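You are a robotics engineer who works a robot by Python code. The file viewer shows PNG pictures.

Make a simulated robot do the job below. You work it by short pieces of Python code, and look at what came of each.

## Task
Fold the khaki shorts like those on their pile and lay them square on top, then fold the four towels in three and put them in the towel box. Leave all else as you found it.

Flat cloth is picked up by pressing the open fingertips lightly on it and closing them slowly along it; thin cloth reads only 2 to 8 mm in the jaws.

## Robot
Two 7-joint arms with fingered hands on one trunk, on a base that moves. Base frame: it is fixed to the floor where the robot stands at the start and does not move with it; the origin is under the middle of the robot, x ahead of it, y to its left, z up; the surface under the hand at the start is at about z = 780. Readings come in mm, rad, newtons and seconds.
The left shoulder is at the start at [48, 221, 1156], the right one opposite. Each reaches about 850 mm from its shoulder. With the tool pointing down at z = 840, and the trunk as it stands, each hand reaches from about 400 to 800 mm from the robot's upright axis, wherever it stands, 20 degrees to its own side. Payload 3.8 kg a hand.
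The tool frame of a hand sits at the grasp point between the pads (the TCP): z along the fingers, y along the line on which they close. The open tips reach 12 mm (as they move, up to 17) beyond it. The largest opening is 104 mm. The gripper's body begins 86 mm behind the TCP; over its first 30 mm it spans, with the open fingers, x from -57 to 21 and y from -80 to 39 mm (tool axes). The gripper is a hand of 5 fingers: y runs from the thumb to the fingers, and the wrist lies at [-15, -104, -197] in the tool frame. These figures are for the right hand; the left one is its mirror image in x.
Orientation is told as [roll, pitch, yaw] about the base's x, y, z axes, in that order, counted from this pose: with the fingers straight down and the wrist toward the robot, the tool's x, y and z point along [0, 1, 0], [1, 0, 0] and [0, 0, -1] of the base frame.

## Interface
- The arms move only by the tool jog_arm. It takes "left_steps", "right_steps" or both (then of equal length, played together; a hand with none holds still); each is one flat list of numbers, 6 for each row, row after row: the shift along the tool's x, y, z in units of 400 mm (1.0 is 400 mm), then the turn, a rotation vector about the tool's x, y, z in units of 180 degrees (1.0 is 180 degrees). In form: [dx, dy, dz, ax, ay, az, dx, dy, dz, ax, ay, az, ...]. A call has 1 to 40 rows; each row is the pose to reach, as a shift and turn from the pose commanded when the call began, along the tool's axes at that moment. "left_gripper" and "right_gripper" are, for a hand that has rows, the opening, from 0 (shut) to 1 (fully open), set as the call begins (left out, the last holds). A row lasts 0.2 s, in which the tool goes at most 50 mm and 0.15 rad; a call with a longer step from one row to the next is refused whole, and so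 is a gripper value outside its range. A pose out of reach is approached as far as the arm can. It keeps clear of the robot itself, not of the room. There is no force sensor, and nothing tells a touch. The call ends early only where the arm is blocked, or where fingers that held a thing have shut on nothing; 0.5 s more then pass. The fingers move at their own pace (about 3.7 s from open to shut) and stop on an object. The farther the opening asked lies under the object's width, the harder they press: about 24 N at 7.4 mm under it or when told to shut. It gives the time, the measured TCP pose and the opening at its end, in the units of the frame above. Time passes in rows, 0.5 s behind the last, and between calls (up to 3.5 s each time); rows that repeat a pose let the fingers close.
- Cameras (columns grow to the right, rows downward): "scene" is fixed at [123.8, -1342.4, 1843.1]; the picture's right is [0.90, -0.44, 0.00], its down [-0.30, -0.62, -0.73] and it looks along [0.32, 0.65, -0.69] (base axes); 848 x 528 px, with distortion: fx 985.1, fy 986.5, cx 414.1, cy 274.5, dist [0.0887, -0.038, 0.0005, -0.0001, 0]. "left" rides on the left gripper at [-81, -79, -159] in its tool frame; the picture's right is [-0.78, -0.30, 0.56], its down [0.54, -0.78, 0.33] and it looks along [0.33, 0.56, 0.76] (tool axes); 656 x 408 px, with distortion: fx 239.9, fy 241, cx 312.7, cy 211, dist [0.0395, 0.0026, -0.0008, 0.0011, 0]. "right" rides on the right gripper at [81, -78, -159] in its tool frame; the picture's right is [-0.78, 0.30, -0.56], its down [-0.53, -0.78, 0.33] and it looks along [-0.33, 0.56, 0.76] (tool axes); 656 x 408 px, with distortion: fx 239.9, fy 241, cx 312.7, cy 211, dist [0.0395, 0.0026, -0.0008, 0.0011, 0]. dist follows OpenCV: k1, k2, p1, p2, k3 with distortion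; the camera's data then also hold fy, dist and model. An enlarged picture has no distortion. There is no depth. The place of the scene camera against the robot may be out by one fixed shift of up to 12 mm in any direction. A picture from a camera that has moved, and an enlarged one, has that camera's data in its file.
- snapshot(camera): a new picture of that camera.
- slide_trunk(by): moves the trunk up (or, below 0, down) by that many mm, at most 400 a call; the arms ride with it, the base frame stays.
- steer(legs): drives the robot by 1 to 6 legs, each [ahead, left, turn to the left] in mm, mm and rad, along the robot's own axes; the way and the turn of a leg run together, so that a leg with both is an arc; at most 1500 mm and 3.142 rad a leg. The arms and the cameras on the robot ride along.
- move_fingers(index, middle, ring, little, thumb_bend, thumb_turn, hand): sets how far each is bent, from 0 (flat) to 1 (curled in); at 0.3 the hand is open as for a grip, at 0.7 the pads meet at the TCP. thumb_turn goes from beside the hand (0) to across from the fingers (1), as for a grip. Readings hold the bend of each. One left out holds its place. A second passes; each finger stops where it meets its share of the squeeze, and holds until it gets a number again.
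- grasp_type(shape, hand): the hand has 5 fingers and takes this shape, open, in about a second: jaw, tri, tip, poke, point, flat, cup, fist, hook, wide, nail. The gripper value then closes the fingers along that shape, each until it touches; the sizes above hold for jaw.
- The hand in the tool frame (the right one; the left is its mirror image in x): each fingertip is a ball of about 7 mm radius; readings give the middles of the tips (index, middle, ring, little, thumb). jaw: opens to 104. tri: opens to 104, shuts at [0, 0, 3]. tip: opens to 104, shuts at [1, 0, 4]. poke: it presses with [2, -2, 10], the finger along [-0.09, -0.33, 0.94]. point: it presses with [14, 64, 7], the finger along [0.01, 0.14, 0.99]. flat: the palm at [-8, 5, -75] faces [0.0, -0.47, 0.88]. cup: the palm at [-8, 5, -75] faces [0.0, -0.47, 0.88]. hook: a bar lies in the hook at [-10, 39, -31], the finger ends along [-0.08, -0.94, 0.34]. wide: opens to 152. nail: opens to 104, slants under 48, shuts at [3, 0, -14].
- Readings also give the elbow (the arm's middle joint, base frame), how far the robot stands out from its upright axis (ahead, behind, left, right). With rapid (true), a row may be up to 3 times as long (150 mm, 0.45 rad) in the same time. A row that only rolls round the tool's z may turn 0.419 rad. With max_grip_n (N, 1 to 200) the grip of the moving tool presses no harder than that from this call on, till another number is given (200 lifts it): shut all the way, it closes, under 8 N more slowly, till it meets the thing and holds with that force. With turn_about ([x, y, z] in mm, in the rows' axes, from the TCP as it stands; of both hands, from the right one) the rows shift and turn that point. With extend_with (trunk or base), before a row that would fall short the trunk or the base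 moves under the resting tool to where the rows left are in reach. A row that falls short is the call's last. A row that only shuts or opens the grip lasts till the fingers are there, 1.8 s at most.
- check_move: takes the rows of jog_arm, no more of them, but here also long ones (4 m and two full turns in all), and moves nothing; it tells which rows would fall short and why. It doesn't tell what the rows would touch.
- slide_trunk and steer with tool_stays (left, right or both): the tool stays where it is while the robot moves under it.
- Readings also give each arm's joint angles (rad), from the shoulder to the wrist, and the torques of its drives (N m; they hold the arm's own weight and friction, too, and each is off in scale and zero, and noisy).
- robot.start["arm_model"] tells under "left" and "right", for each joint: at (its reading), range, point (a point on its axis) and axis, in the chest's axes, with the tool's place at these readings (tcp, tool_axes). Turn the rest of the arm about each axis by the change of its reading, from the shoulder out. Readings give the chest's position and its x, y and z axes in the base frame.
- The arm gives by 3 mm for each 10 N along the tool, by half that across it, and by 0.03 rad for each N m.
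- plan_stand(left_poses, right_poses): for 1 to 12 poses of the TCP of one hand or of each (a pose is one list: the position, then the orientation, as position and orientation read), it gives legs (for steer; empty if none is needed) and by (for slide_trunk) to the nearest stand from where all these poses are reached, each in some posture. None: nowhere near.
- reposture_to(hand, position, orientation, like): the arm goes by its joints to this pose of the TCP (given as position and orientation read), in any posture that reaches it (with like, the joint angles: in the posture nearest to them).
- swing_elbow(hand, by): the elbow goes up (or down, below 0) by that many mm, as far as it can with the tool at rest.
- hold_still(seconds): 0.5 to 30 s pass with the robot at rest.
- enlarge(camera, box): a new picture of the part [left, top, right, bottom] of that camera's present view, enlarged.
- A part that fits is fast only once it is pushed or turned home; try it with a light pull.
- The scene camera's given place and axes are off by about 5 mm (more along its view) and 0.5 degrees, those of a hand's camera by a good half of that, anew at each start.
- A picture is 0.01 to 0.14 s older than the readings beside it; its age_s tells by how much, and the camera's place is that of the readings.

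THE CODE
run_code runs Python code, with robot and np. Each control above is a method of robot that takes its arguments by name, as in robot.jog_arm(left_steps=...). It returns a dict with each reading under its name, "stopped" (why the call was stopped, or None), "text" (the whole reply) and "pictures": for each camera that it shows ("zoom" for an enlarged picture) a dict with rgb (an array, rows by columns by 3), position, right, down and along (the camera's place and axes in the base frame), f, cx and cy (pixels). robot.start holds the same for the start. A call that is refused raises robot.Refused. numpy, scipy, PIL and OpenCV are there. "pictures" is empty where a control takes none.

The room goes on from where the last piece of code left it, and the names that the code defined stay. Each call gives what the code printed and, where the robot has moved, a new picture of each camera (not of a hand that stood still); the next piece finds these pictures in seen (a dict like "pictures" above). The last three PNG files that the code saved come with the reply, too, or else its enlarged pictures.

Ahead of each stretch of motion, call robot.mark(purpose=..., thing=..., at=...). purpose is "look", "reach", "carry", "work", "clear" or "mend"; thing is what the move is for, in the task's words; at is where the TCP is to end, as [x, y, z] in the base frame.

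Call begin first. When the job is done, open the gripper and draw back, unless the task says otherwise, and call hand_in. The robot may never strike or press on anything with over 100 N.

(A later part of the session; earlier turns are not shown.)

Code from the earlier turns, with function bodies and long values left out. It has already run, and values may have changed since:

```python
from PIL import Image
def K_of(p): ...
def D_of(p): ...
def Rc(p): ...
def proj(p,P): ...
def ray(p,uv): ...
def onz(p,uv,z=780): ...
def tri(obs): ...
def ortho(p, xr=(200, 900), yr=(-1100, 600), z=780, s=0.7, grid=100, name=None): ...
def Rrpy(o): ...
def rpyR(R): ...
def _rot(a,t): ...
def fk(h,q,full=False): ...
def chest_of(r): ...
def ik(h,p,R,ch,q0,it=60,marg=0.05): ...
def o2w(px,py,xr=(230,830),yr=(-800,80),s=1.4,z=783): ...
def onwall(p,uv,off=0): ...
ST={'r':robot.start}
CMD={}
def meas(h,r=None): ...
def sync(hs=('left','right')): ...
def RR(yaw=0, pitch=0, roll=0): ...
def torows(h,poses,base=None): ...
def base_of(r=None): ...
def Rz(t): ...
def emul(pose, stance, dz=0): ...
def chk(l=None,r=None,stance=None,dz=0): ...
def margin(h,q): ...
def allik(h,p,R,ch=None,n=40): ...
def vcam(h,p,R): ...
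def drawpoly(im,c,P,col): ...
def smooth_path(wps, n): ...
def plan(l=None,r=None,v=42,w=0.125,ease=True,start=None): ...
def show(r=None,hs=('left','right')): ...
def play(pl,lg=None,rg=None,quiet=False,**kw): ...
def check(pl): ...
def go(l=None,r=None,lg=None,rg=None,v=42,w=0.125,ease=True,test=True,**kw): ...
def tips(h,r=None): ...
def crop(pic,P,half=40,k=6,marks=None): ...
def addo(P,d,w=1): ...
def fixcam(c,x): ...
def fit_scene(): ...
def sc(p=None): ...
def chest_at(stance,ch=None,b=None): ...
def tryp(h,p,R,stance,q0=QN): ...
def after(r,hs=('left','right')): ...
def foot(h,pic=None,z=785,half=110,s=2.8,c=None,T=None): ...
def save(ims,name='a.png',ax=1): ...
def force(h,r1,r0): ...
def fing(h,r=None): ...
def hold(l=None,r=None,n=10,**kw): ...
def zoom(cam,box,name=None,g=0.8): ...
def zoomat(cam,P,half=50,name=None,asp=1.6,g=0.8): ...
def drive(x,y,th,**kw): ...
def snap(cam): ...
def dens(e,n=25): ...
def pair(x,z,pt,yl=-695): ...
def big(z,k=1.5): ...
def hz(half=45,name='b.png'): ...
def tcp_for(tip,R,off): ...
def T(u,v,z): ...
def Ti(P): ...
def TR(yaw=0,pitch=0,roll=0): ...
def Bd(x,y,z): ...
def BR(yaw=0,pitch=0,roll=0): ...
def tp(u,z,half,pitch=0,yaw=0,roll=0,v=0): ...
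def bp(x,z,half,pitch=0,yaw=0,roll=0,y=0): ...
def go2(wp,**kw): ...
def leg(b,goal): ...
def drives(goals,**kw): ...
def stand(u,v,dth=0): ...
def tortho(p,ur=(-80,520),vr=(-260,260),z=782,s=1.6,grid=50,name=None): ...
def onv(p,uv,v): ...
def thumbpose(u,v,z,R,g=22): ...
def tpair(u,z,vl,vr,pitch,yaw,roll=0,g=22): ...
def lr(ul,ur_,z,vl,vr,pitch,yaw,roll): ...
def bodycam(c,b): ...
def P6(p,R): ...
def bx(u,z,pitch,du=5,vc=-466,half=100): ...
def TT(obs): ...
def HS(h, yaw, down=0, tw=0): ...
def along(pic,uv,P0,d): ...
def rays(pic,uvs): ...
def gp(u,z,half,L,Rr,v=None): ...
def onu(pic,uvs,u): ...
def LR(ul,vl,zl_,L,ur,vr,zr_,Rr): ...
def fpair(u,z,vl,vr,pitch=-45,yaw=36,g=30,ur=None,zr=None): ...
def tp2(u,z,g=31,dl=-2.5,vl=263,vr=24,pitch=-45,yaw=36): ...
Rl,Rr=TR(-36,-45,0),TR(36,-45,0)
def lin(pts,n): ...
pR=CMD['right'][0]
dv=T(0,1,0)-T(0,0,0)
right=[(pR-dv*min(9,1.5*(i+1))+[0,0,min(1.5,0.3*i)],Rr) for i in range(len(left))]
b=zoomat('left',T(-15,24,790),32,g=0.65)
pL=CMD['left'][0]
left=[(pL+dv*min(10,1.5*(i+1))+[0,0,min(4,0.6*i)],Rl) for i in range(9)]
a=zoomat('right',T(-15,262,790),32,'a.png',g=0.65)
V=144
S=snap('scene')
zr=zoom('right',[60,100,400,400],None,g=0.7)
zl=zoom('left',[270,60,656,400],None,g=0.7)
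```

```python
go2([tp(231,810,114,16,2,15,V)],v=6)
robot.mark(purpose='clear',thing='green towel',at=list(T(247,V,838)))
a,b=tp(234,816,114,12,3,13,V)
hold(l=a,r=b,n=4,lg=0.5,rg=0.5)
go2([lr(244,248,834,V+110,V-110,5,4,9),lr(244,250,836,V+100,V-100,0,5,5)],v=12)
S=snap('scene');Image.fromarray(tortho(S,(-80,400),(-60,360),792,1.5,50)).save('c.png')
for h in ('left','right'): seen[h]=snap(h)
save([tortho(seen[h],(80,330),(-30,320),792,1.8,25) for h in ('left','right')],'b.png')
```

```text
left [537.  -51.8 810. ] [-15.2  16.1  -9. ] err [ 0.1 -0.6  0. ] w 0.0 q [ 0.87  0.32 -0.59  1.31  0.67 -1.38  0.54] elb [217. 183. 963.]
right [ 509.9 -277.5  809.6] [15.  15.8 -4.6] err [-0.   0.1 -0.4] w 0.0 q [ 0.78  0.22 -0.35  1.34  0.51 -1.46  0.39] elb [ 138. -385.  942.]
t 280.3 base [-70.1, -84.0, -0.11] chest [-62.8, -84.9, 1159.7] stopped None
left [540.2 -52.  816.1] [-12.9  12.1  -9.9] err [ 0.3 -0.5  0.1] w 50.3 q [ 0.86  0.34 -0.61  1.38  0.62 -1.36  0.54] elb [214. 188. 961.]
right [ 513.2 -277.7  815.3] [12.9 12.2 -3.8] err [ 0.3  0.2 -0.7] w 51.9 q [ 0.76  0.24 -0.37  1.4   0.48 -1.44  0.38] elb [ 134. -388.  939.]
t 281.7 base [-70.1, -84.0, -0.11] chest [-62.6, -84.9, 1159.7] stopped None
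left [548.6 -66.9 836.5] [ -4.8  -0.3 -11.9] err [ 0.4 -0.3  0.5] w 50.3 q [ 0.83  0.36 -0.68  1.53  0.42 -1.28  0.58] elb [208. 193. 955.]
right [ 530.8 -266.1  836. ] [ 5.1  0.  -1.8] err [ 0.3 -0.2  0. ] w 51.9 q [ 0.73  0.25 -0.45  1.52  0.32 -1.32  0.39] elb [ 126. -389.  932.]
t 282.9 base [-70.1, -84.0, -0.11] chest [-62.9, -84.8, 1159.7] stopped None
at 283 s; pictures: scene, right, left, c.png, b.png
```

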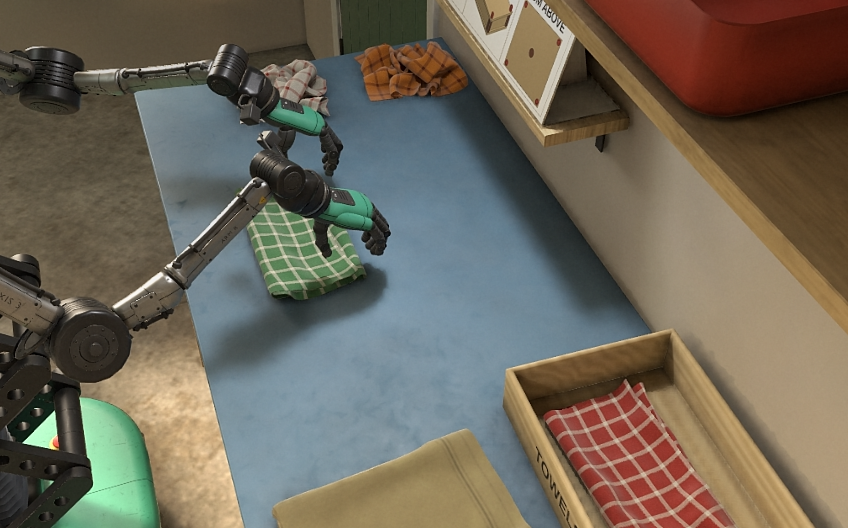

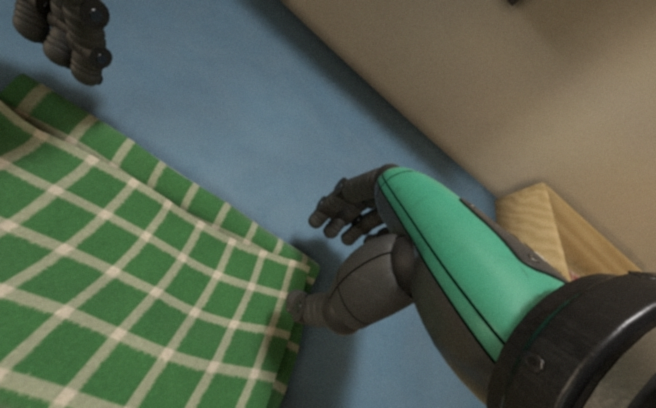

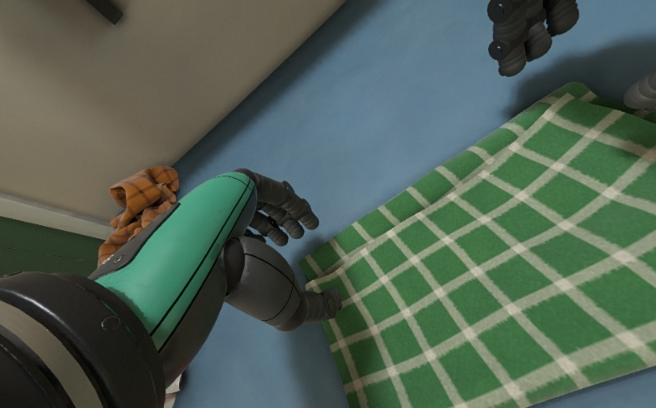

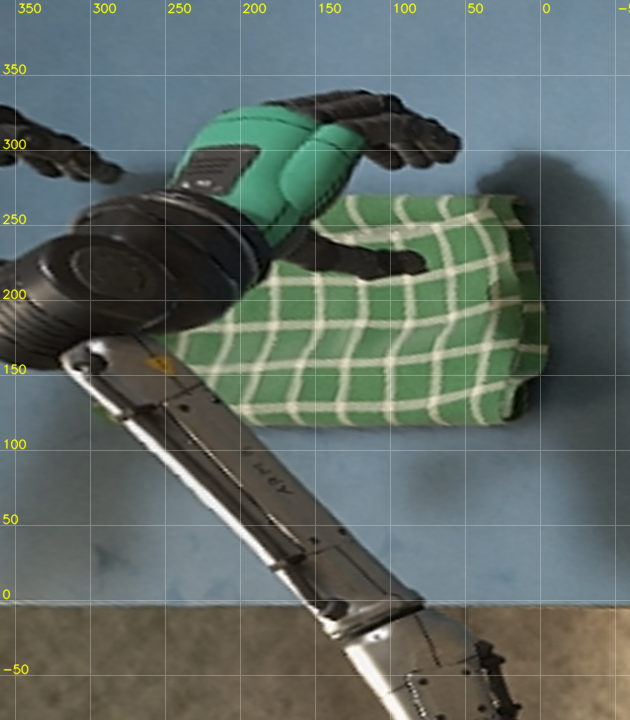

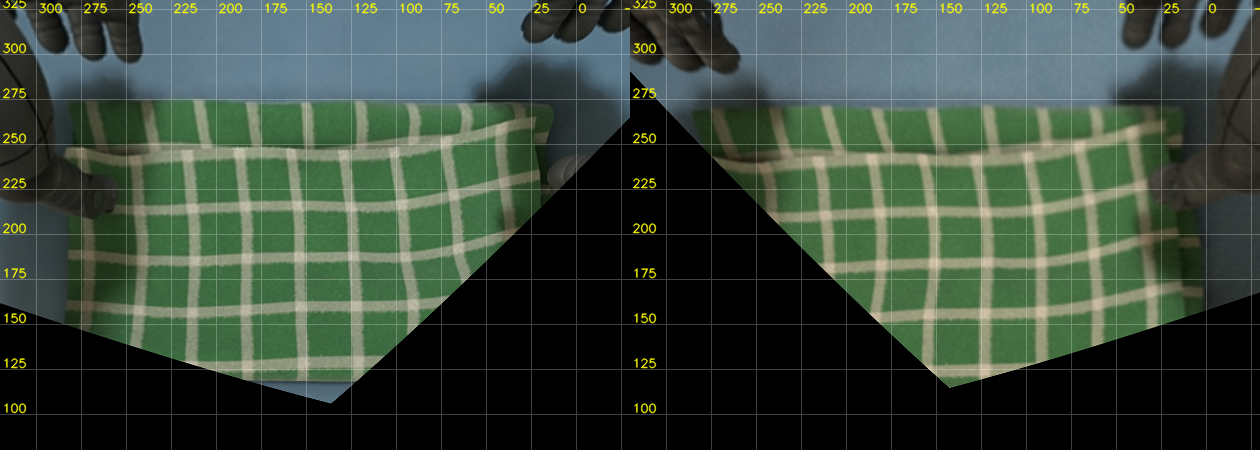

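```python
robot.mark(purpose='reach',thing='green towel',at=list(T(249,146,790)))
r0=ST['r']
a,b=lr(249,248,790,246,46,0,5,5); b=(b[0]+[0,0,1],b[1])
go2([(a,b)],v=14)
for h in ('left','right'): print(h,force(h,ST['r'],r0).round(1)); fing(h)
hold(l=True,r=True,n=8,lg=0,rg=0)
for h in ('left','right'): fing(h)
hz(55)
```

```text
left [553.6 -66.2 796. ] [ -5.    0.  -11.9] err [ 0.2 -1.   6. ] w 51.1 q [ 0.8   0.34 -0.7   1.43  0.4  -1.17  0.56] elb [201. 187. 948.]
right [ 528.1 -263.2  794.2] [ 5.2  0.  -1.7] err [-0.6  0.5  3.2] w 51.9 q [ 0.68  0.24 -0.47  1.46  0.3  -1.22  0.39] elb [ 115. -384.  923.]
t 284.4 base [-70.1, -84.0, -0.11] chest [-64.7, -84.3, 1159.9] stopped None
left [-0.5  0.8  8.7]
  left w 51.1 bend [0.5, 0.5, 0.5, 0.5, 0.5, 1.0] tips [[-6, 33, 4], [11, 33, 5], [27, 34, 1], [43, 35, -11], [0, -34, 2]]
right [-0.4 -0.4  6.4]
  right w 51.9 bend [0.5, 0.5, 0.5, 0.5, 0.5, 1.0] tips [[6, 33, 4], [-11, 33, 4], [-28, 34, 0], [-42, 34, -12], [-1, -33, 4]]
left [552.8 -65.8 795. ] [ -5.1   0.  -11.9] err [-0.6 -0.6  5. ] w 0.8 q [ 0.8   0.34 -0.7   1.44  0.4  -1.17  0.57] elb [201. 188. 947.]
right [ 528.3 -263.2  794.1] [ 5.2 -0.2 -1.7] err [-0.4  0.5  3.1] w 0.0 q [ 0.68  0.24 -0.47  1.47  0.29 -1.22  0.39] elb [ 114. -385.  923.]
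t 288.3 base [-70.1, -84.0, -0.11] chest [-64.4, -84.2, 1159.7] stopped None
  left w 0.8 bend [0.72, 0.72, 0.72, 0.72, 0.62, 1.0] tips [[-5, -2, 2], [9, -4, 2], [27, -1, 1], [42, 2, -12], [-1, -18, 2]]
  right w 0.0 bend [0.7, 0.71, 0.72, 0.72, 0.67, 1.0] tips [[8, 4, 4], [-11, 4, 3], [-27, 1, 1], [-42, 1, -12], [1, -11, 2]]
at 288 s; pictures: scene, right, left, b.png
```

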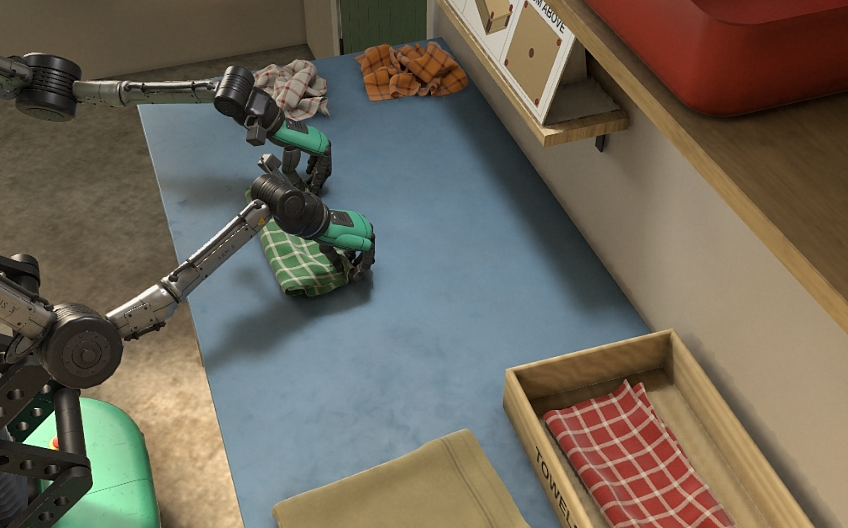

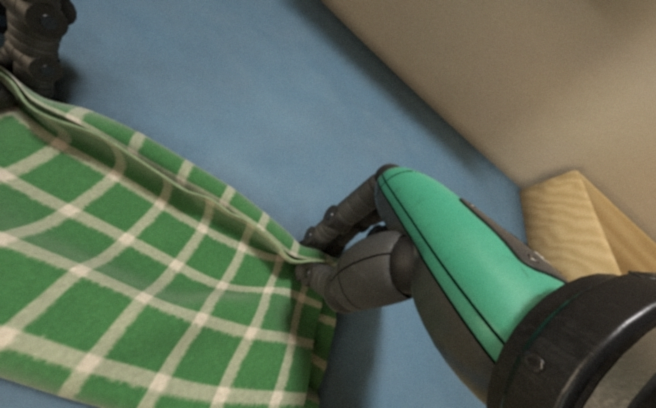

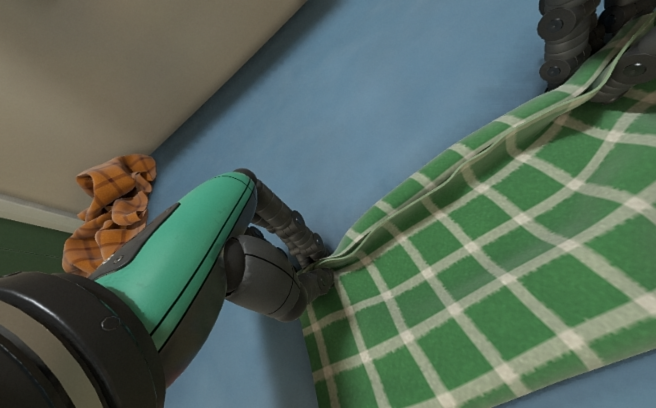

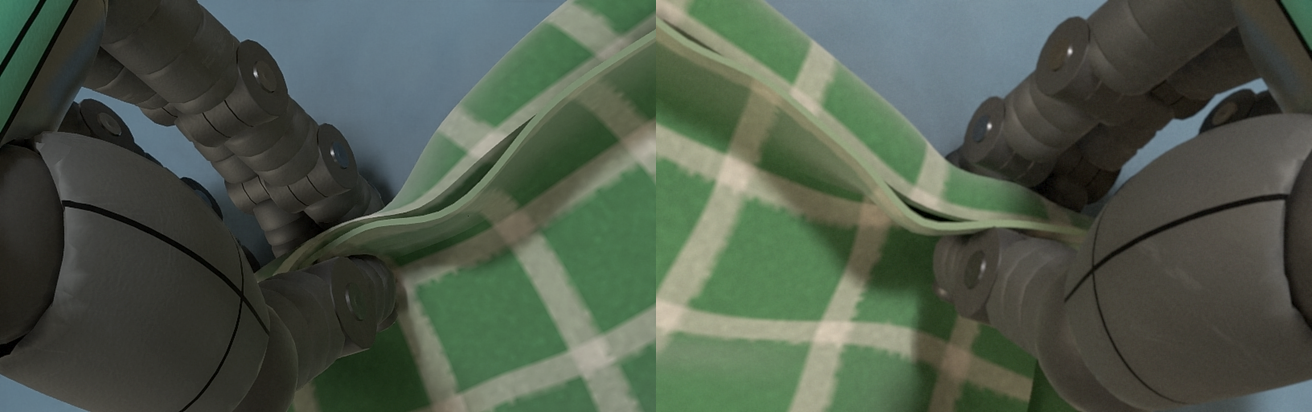

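```python
robot.mark(purpose='carry',thing='green towel',at=list(T(530,-466,835)))
go2([lr(243,243,812,246,46,0,5,5)],v=12)
fing('left');fing('right')
k=[k for k in ST['r'] if 'bend' in k];print(k,[ST['r'][x] for x in k])
```

```text
left [547.3 -65.  812.3] [ -5.   -0.1 -11.9] err [-0.1 -0.5  0.3] w 0.8 q [ 0.8   0.36 -0.69  1.5   0.41 -1.23  0.58] elb [201. 193. 948.]
right [ 523.8 -263.5  811.7] [ 5.1  0.  -1.8] err [ 0.1 -0.4 -0.3] w 0.0 q [ 0.68  0.25 -0.46  1.52  0.3  -1.28  0.4 ] elb [ 114. -388.  924.]
t 289.2 base [-70.1, -84.0, -0.11] chest [-63.1, -84.6, 1159.7] stopped None
  left w 0.8 bend [0.72, 0.72, 0.72, 0.72, 0.62, 1.0] tips [[-5, -2, 2], [8, -3, 3], [27, -1, 1], [42, 2, -12], [-2, -16, 2]]
  right w 0.0 bend [0.7, 0.71, 0.72, 0.72, 0.67, 1.0] tips [[8, 4, 4], [-11, 4, 3], [-27, 1, 1], [-42, 1, -12], [1, -11, 2]]
['left_bend', 'right_bend'] [[0.72, 0.72, 0.72, 0.72, 0.62, 1.0], [0.7, 0.71, 0.72, 0.72, 0.67, 1.0]]
at 289 s; pictures: scene, right, left
```

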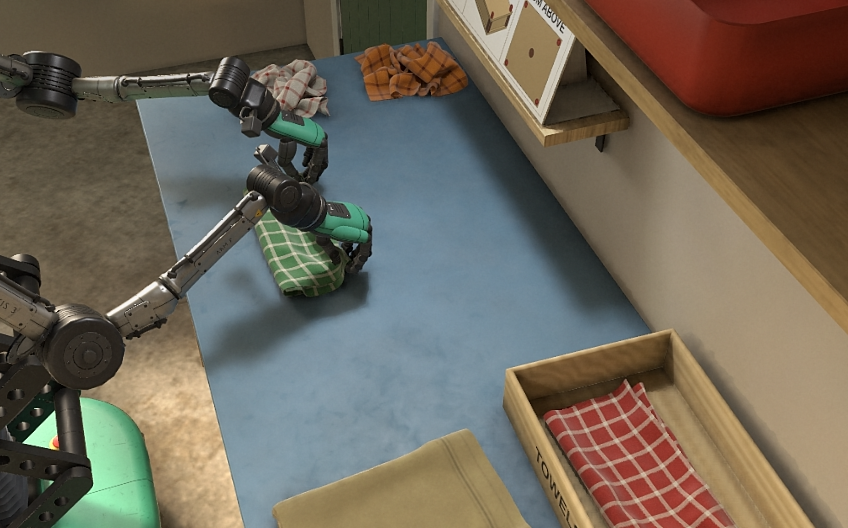

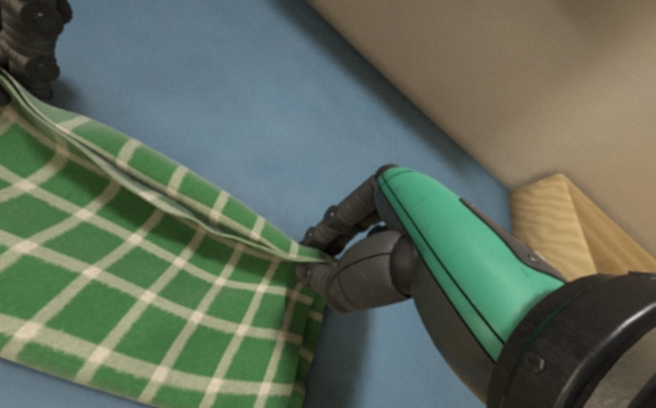

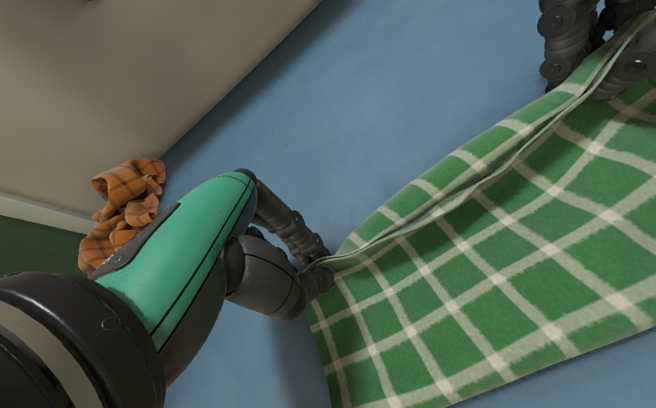

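```python
go2([lr(215,214,880,246,46,-5,5,5),lr(175,172,1000,249,49,-12,5,5)],v=[26,36])
if not ST['bad']:
    drives([stand(-208,-245,-9)]); sync()
    print(Ti(meas('left')[0]).round(),Ti(meas('right')[0]).round())
```

```text
left [ 479.9  -53.3 1000.2] [ -5.  -11.8 -11.9] err [-0.4  0.2  0.2] w 0.8 q [ 0.86  0.5  -0.58  2.08  0.45 -1.59  0.71] elb [209. 233. 974.]
right [ 454.1 -252.4 1000.1] [  5.2 -11.9  -1.9] err [ 0.5 -0.7  0.1] w 0.0 q [ 0.72  0.32 -0.39  2.1   0.3  -1.66  0.51] elb [ 119. -411.  936.]
t 291.3 base [-70.1, -84.0, -0.11] chest [-62.7, -84.7, 1159.4] stopped None
asked [ 4.14540e+01 -4.98649e+02 -2.76000e-01] got [34.9, -500.7, -0.277] None t 294.4
[[ 338. -242.  999.]] [[ 303. -439.  999.]]
at 294 s; pictures: scene, right, left
```

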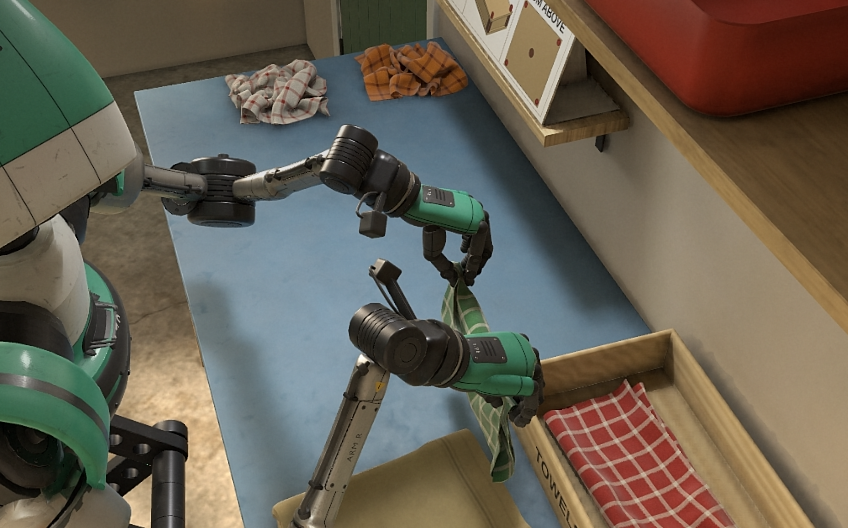

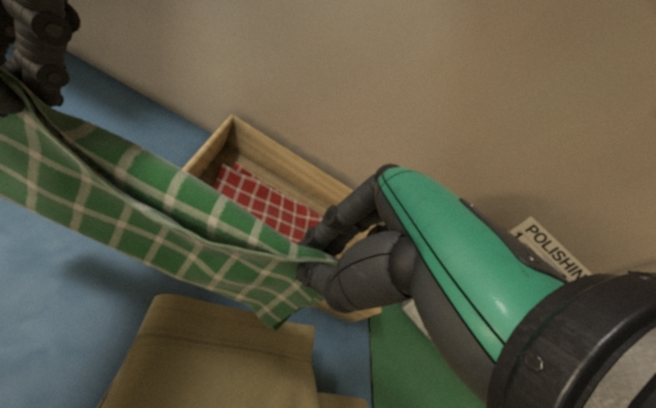

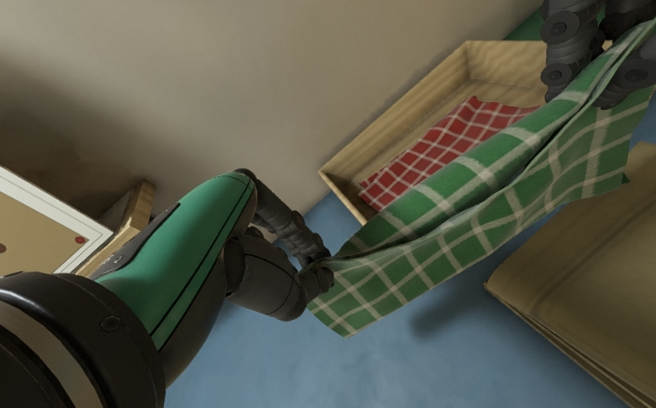

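```python
go2([bx(340,988,-13),bx(364,947,-15),bx(405,922,-17),bx(455,886,-19),bx(494,856,-20)],v=[36,28,26,24,20])
for h in ('left','right'): seen[h]=snap(h)
S=snap('scene')
zs=zoom('scene',[480,300,848,528],'a.png')
```

```text
left [ 727.  -701.5  856.5] [ -5.  -19.9 -11.6] err [0.3 0.7 0.5] w 0.8 q [ 1.09  0.08 -0.96  1.05  0.02 -0.95  1.04] elb [ 380. -369.  998.]
right [ 697.9 -899.5  856.8] [  4.9 -20.1  -1.9] err [-0.1  0.7  0.8] w 0.0 q [ 0.9   0.26 -0.25  1.03  0.66 -0.79 -0.25] elb [ 213. -851.  970.]
t 298.5 base [35.0, -500.7, -0.277] chest [43.0, -502.5, 1159.3] stopped None
at 299 s; pictures: scene, right, left, a.png
```

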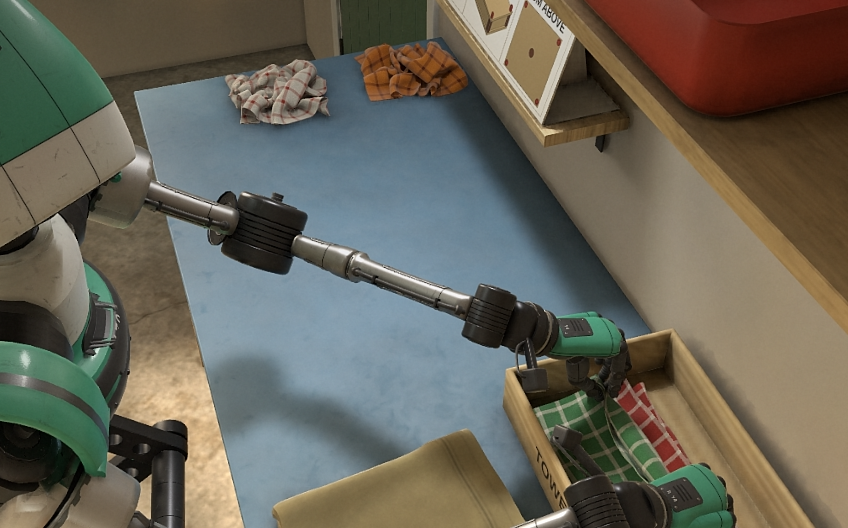

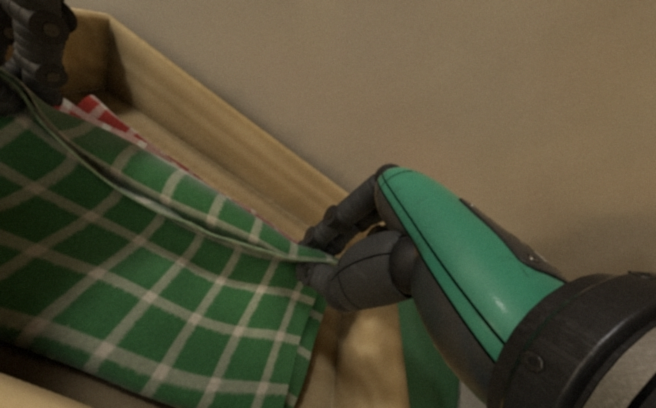

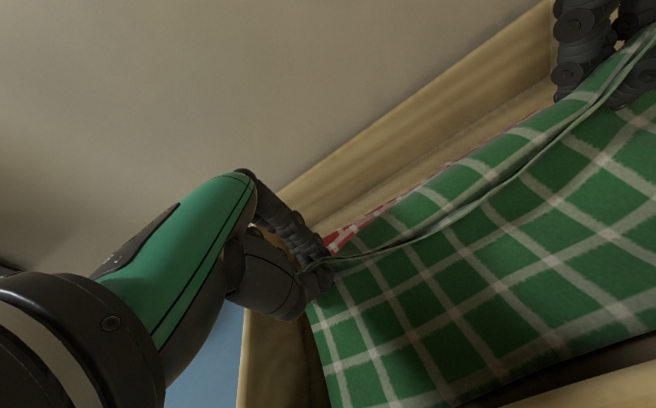

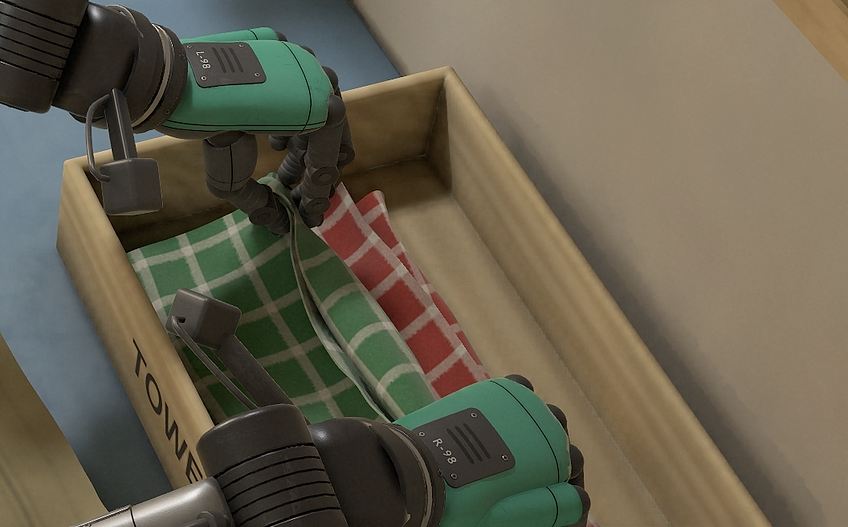

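```python
go2([bx(515,838,-17),bx(530,826,-14)],v=[14,10])
robot.mark(purpose='clear',thing='green towel',at=list(T(390,-440,970)))
a,b=bx(537,829,-15)
hold(l=a,r=b,n=5,lg=0.4,rg=0.4)
go2([bx(535,868,-17),bx(475,932,-14,half=112)],v=[16,34])
for h in ('left','right'): seen[h]=snap(h)
S=snap('scene')
zs=zoom('scene',[480,300,848,528],'a.png')
save([tortho(seen[h],(350,640),(-660,-270),815,1.6,25) for h in ('left','right')],'b.png')
```

```text
left [ 761.7 -705.6  826.1] [ -5.2 -14.  -11.8] err [-0.7  0.9  0.1] w 0.8 q [ 1.26 -0.09 -1.    0.54  0.23 -0.74  0.93] elb [ 384. -423. 1044.]
right [ 733.4 -903.4  826.4] [  5.1 -14.2  -1.7] err [-0.4  1.1  0.4] w 0.0 q [ 1.25  0.12 -0.26  0.36  0.76 -0.65 -0.5 ] elb [ 277. -828. 1053.]
t 300.1 base [34.9, -500.7, -0.277] chest [42.8, -502.5, 1159.6] stopped None
left [ 769.1 -706.4  829.2] [ -5.1 -14.9 -11.8] err [-0.3  0.9  0.2] w 41.0 q [ 1.28 -0.11 -1.02  0.48  0.24 -0.7   0.93] elb [ 384. -429. 1050.]
right [ 739.3 -905.2  829.8] [  4.8 -14.9  -1.9] err [-1.4  0.1  0.8] w 43.3 q [ 1.35  0.11 -0.42  0.19  0.97 -0.58 -0.58] elb [ 288. -823. 1077.]
t 302.0 base [34.9, -500.7, -0.277] chest [43.6, -502.8, 1158.1] stopped None
left [ 709.2 -686.6  932.2] [ -5.1 -13.8 -11.6] err [-0.   1.4  0.2] w 41.3 q [ 1.3   0.22 -1.11  1.23  0.38 -1.18  1.04] elb [ 413. -339. 1051.]
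right [ 677.5 -909.6  932.7] [  4.9 -14.1  -1.9] err [-0.2  0.3  0.7] w 43.7 q [ 1.04  0.42 -0.43  1.16  0.75 -1.03 -0.04] elb [ 213. -894. 1008.]
t 303.9 base [35.0, -500.7, -0.277] chest [43.8, -502.8, 1158.5] stopped None
at 304 s; pictures: scene, right, left, a.png, b.png
```

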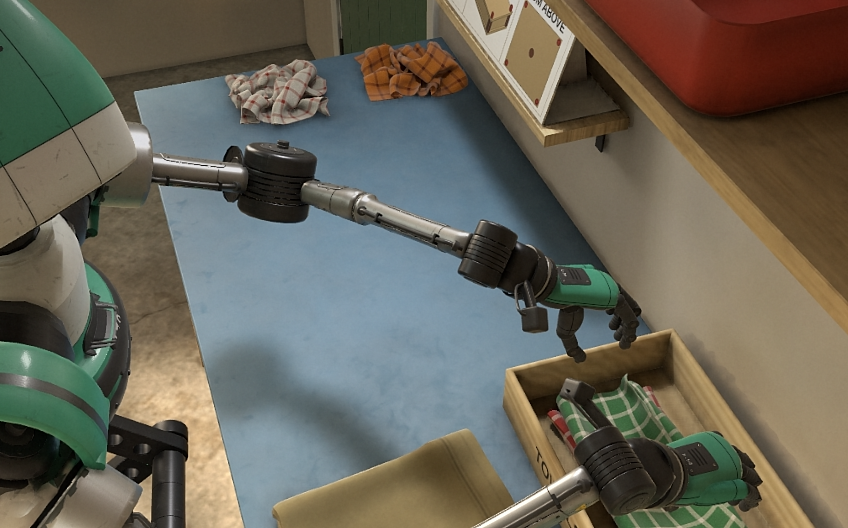

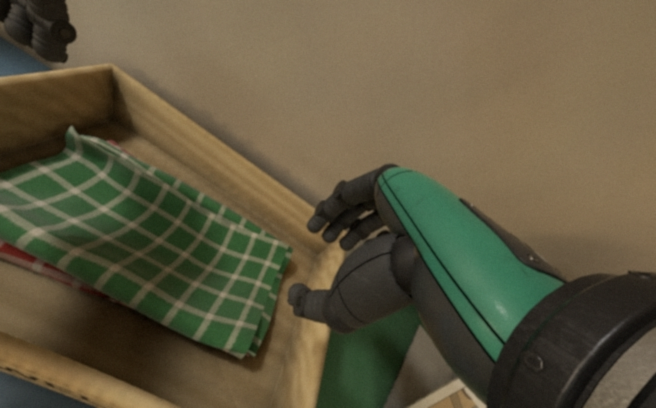

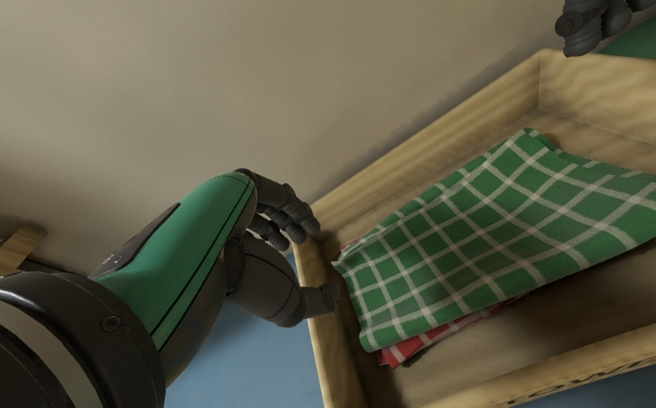

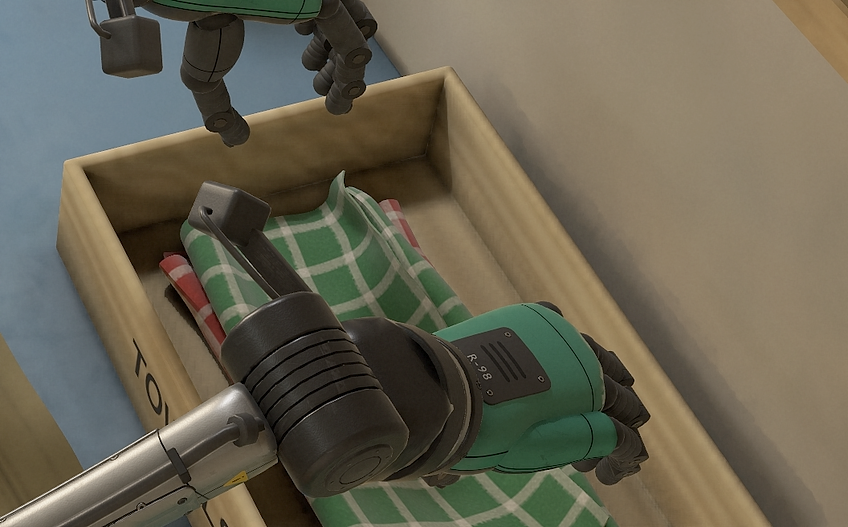

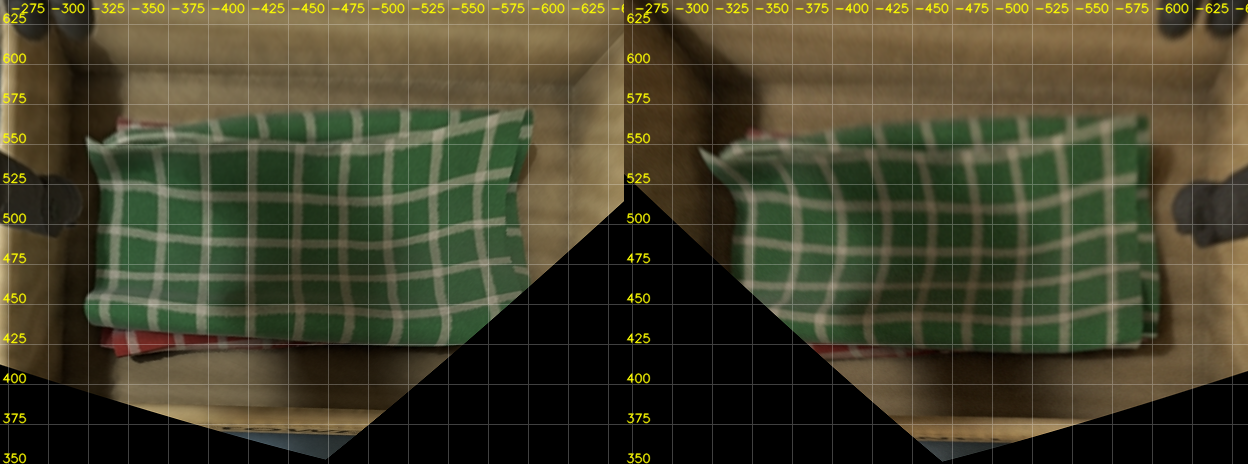

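```python
a=zoomat('right',T(530,-350,815),45,g=0.6);b=zoomat('left',T(500,-345,815),55,g=0.6)
save([b['g'],a['g']],'b.png')
zs=zoom('scene',[540,355,690,450],'a.png',g=0.65)
```

```text
at 304 s; pictures: b.png, a.png
```

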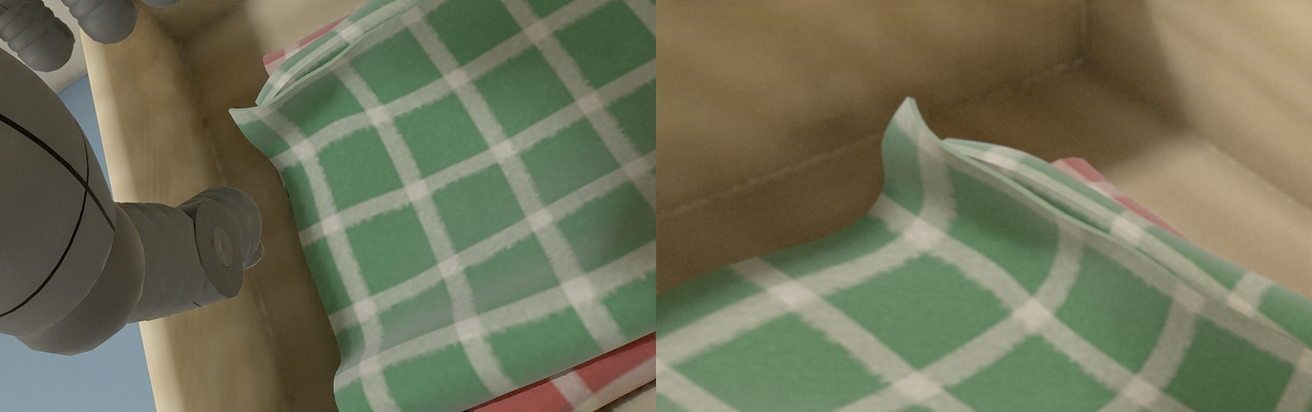

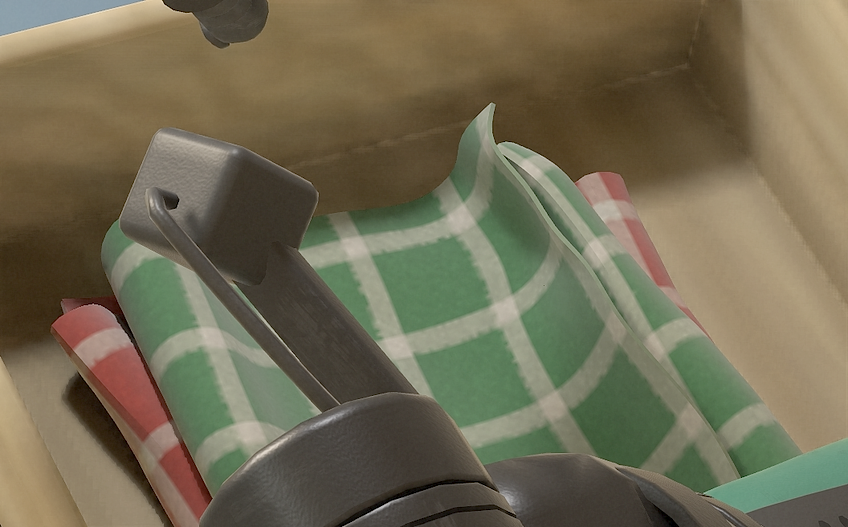

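```python
Z=sc(zs)
print('tip',TT([(b,(231,109)),(a,(253,97)),(Z,(492,103))]))
print('x1',TT([(b,(303,153)),(a,(268,232)),(Z,(460,217))]))
print('x2',TT([(b,(380,113)),(a,(376,316)),(Z,(503,310))]))
print('x3',TT([(b,(457,78)),(a,(486,390)),(Z,(552,405))]))
print('ridge',TT([(b,(347,38)),(a,(470,228)),(Z,(598,250))]))
print('y2',TT([(b,(416,192)),(a,(256,385)),(Z,(397,347))]))
print('near',TT([(b,(371,358)),(Z,(152,243))]),TT([(b,(468,332)),(Z,(205,335))]))
```

```text
tip ([534.6, -332.4, 835.4], [2.8, 2.2, 0.6])
x1 ([526.5, -341.0, 804.6], [2.3, 1.7, 0.7])
x2 ([522.0, -371.6, 806.4], [3.4, 2.5, 1.0])
x3 ([521.2, -399.1, 803.1], [2.8, 1.7, 1.2])
ridge ([541.1, -376.7, 827.2], [2.2, 1.5, 0.7])
y2 ([495.8, -368.4, 799.4], [3.0, 2.2, 0.9])
near ([444.6, -341.0, 829.7], [5.0, 5.0]) ([444.4, -366.1, 822.9], [2.3, 2.3])
at 304 s; pictures: none, as the robot has not moved
```

```python
zw=zoom('scene',[205,48,345,135],'a.png',g=0.75)
zo=zoom('scene',[340,28,480,115],'b.png',g=0.75)
```

```text
at 304 s; pictures: a.png, b.png
```

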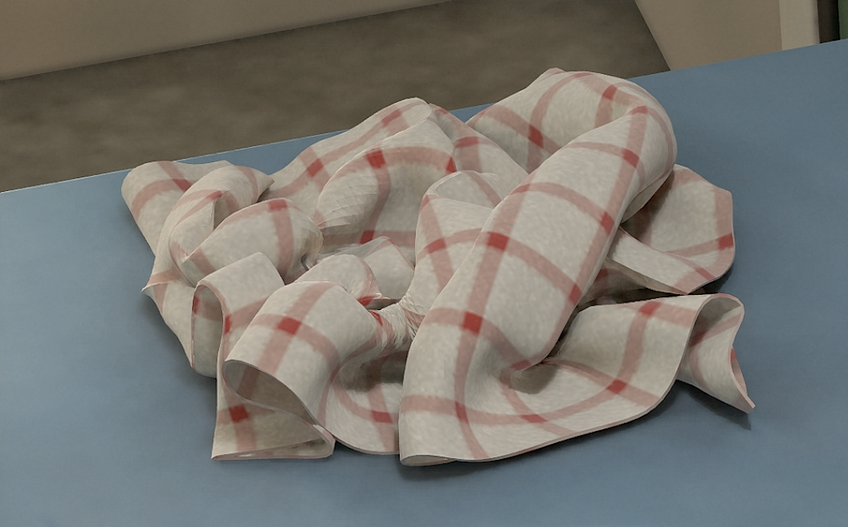

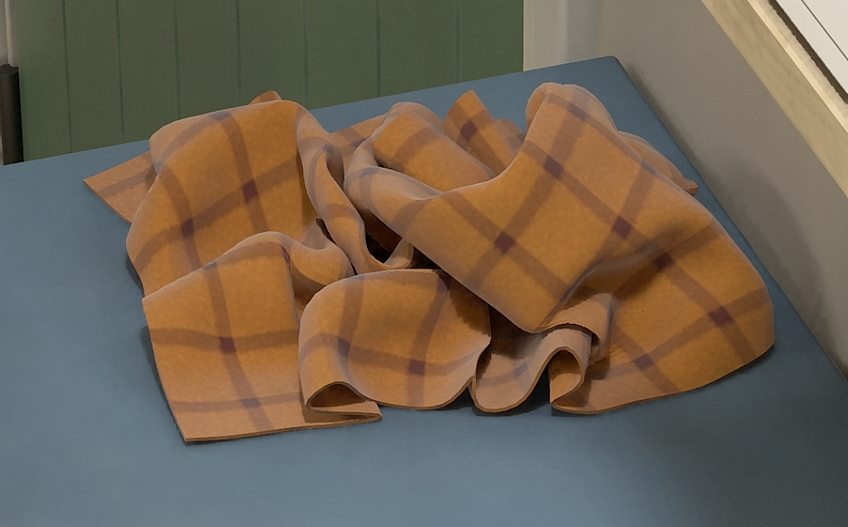

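```python
show()
Zw=sc(zw);Zo=sc(zo)
for n,uv,z in (('W near-right corner',(212,459),782),('W far-right corner',(753,408),790),('W near corner?',(142,290),790),('W mouth',(225,362),815),('W fold',(402,462),785),('W mouth2',(720,300),815)):
    print(n,Ti(onz(Zw,[uv],z)).round())
for n,uv,z in (('O near-right',(186,443),782),('O near-left',(84,180),782),('O far-right?',(553,405),785),('O far',(698,190),785)):
    print(n,Ti(onz(Zo,[uv],z)).round())
S=snap('scene')
Image.fromarray(tortho(S,(120,640),(380,700),795,2.0,50)).save('c.png')
```

```text
left [ 709.2 -686.6  932.2] [ -5.1 -13.8 -11.6] err [-0.   1.4  0.2] w 41.3 q [ 1.3   0.22 -1.11  1.23  0.38 -1.18  1.04] elb [ 413. -339. 1051.]
right [ 677.5 -909.6  932.7] [  4.9 -14.1  -1.9] err [-0.2  0.3  0.7] w 43.7 q [ 1.04  0.42 -0.43  1.16  0.75 -1.03 -0.04] elb [ 213. -894. 1008.]
t 303.9 base [35.0, -500.7, -0.277] chest [43.8, -502.8, 1158.5] stopped None
W near-right corner [[171. 502. 782.]]
W far-right corner [[334. 461. 790.]]
W near corner? [[167. 590. 790.]]
W mouth [[179. 503. 815.]]
W fold [[225. 476. 785.]]
W mouth2 [[332. 485. 815.]]
O near-right [[425. 492. 782.]]
O near-left [[440. 658. 782.]]
O far-right? [[542. 469. 785.]]
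O far [[633. 577. 785.]]
at 304 s; pictures: c.png
```

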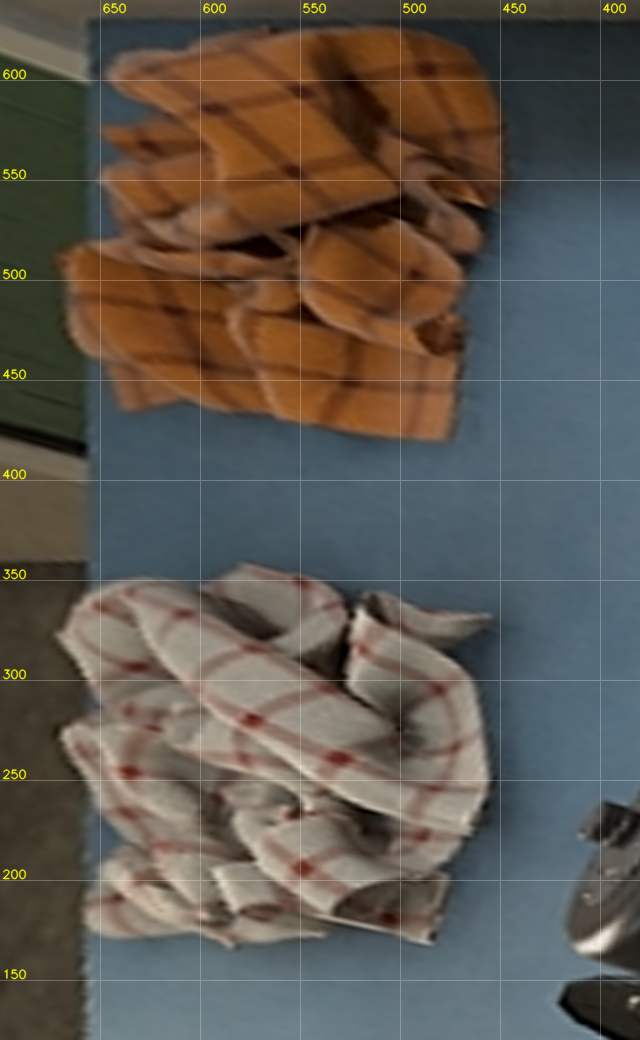

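```python
robot.mark(purpose='reach',thing='white towel',at=list(T(150,440,900)))
wl=[(Bd(560,40,975),BR(-12,-14,-6)),(Bd(470,150,945),BR(-25,-15,-10))]
wr=[(Bd(560,-200,975),BR(22,-20,4)),(Bd(470,-110,935),BR(50,-30,3))]
pl=plan(l=wl,r=wr,v=42)
print(len(pl['left']),robot.check_move(left_steps=torows('left',pl['left']),right_steps=torows('right',pl['right']))['text'])
print([Ti(p)[0].round().tolist() for p,_ in pl['right'][::2]])
```

```text
10 every row is in reach
left fingertips at the last pose, as now bent (base frame): [[545.0, -508.0, 950.0], [556.0, -495.0, 947.0], [567.0, -483.0, 948.0], [578.0, -470.0, 958.0], [507.0, -467.0, 935.0]]
right fingertips at the last pose, as now bent (base frame): [[475.0, -715.0, 946.0], [485.0, -729.0, 946.0], [493.0, -742.0, 949.0], [499.0, -758.0, 960.0], [437.0, -748.0, 919.0]]
[[450.0, -576.0, 941.0], [368.0, -561.0, 966.0], [309.0, -534.0, 975.0], [267.0, -496.0, 967.0], [237.0, -445.0, 944.0]]
at 304 s; pictures: scene
```

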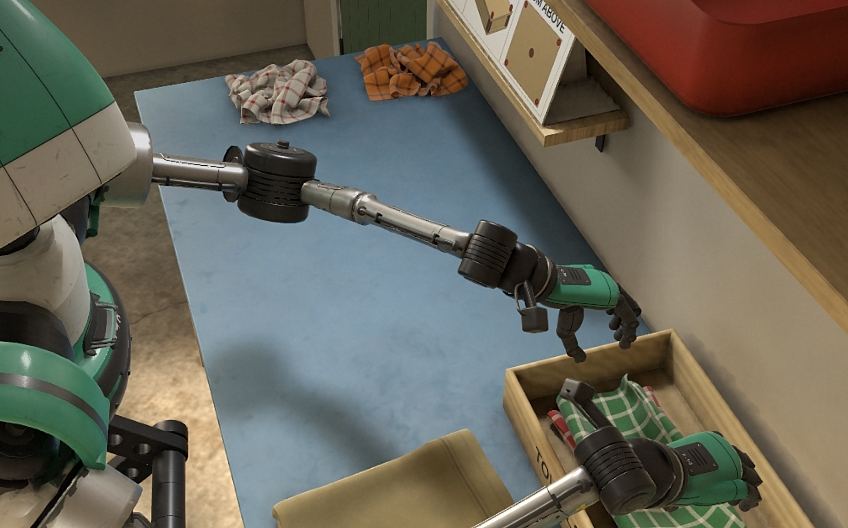

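```python
play(pl,lg=0.3,rg=0.3)
if not ST['bad']:
    drives([stand(-335,530)]); sync()
    print(Ti(meas('left')[0]).round(),Ti(meas('right')[0]).round())
for h in ('left','right'): seen[h]=snap(h)
wl0=zoomat('left',T(250,560,800),95,'a.png',g=0.75);wr0=zoomat('right',T(250,560,800),85,'b.png',g=0.75)
zs=zoom('scene',[480,300,848,528],'c.png')
```

```text
left [ 527.6 -484.4  945.7] [-10.1 -15.3 -40.9] err [-0.5  0.5  0.7] w 31.2 q [ 0.86  1.31 -0.85  2.29  1.01 -0.74  0.64] elb [ 293.  -57. 1093.]
right [ 456.  -734.6  935.8] [  2.9 -30.1  34. ] err [-1.   0.4  0.8] w 30.8 q [ 0.21  0.75 -0.16  2.2   1.26 -0.88 -0.37] elb [  12. -928.  940.]
t 306.4 base [34.9, -500.7, -0.277] chest [43.4, -502.7, 1157.7] stopped None
asked [ 7.11100e+00  2.85937e+02 -1.19000e-01] got [16.5, 290.8, -0.119] None t 311.7
[[139. 683. 946.]] [[138. 423. 936.]]
at 312 s; pictures: scene, right, left, a.png, b.png, c.png
```

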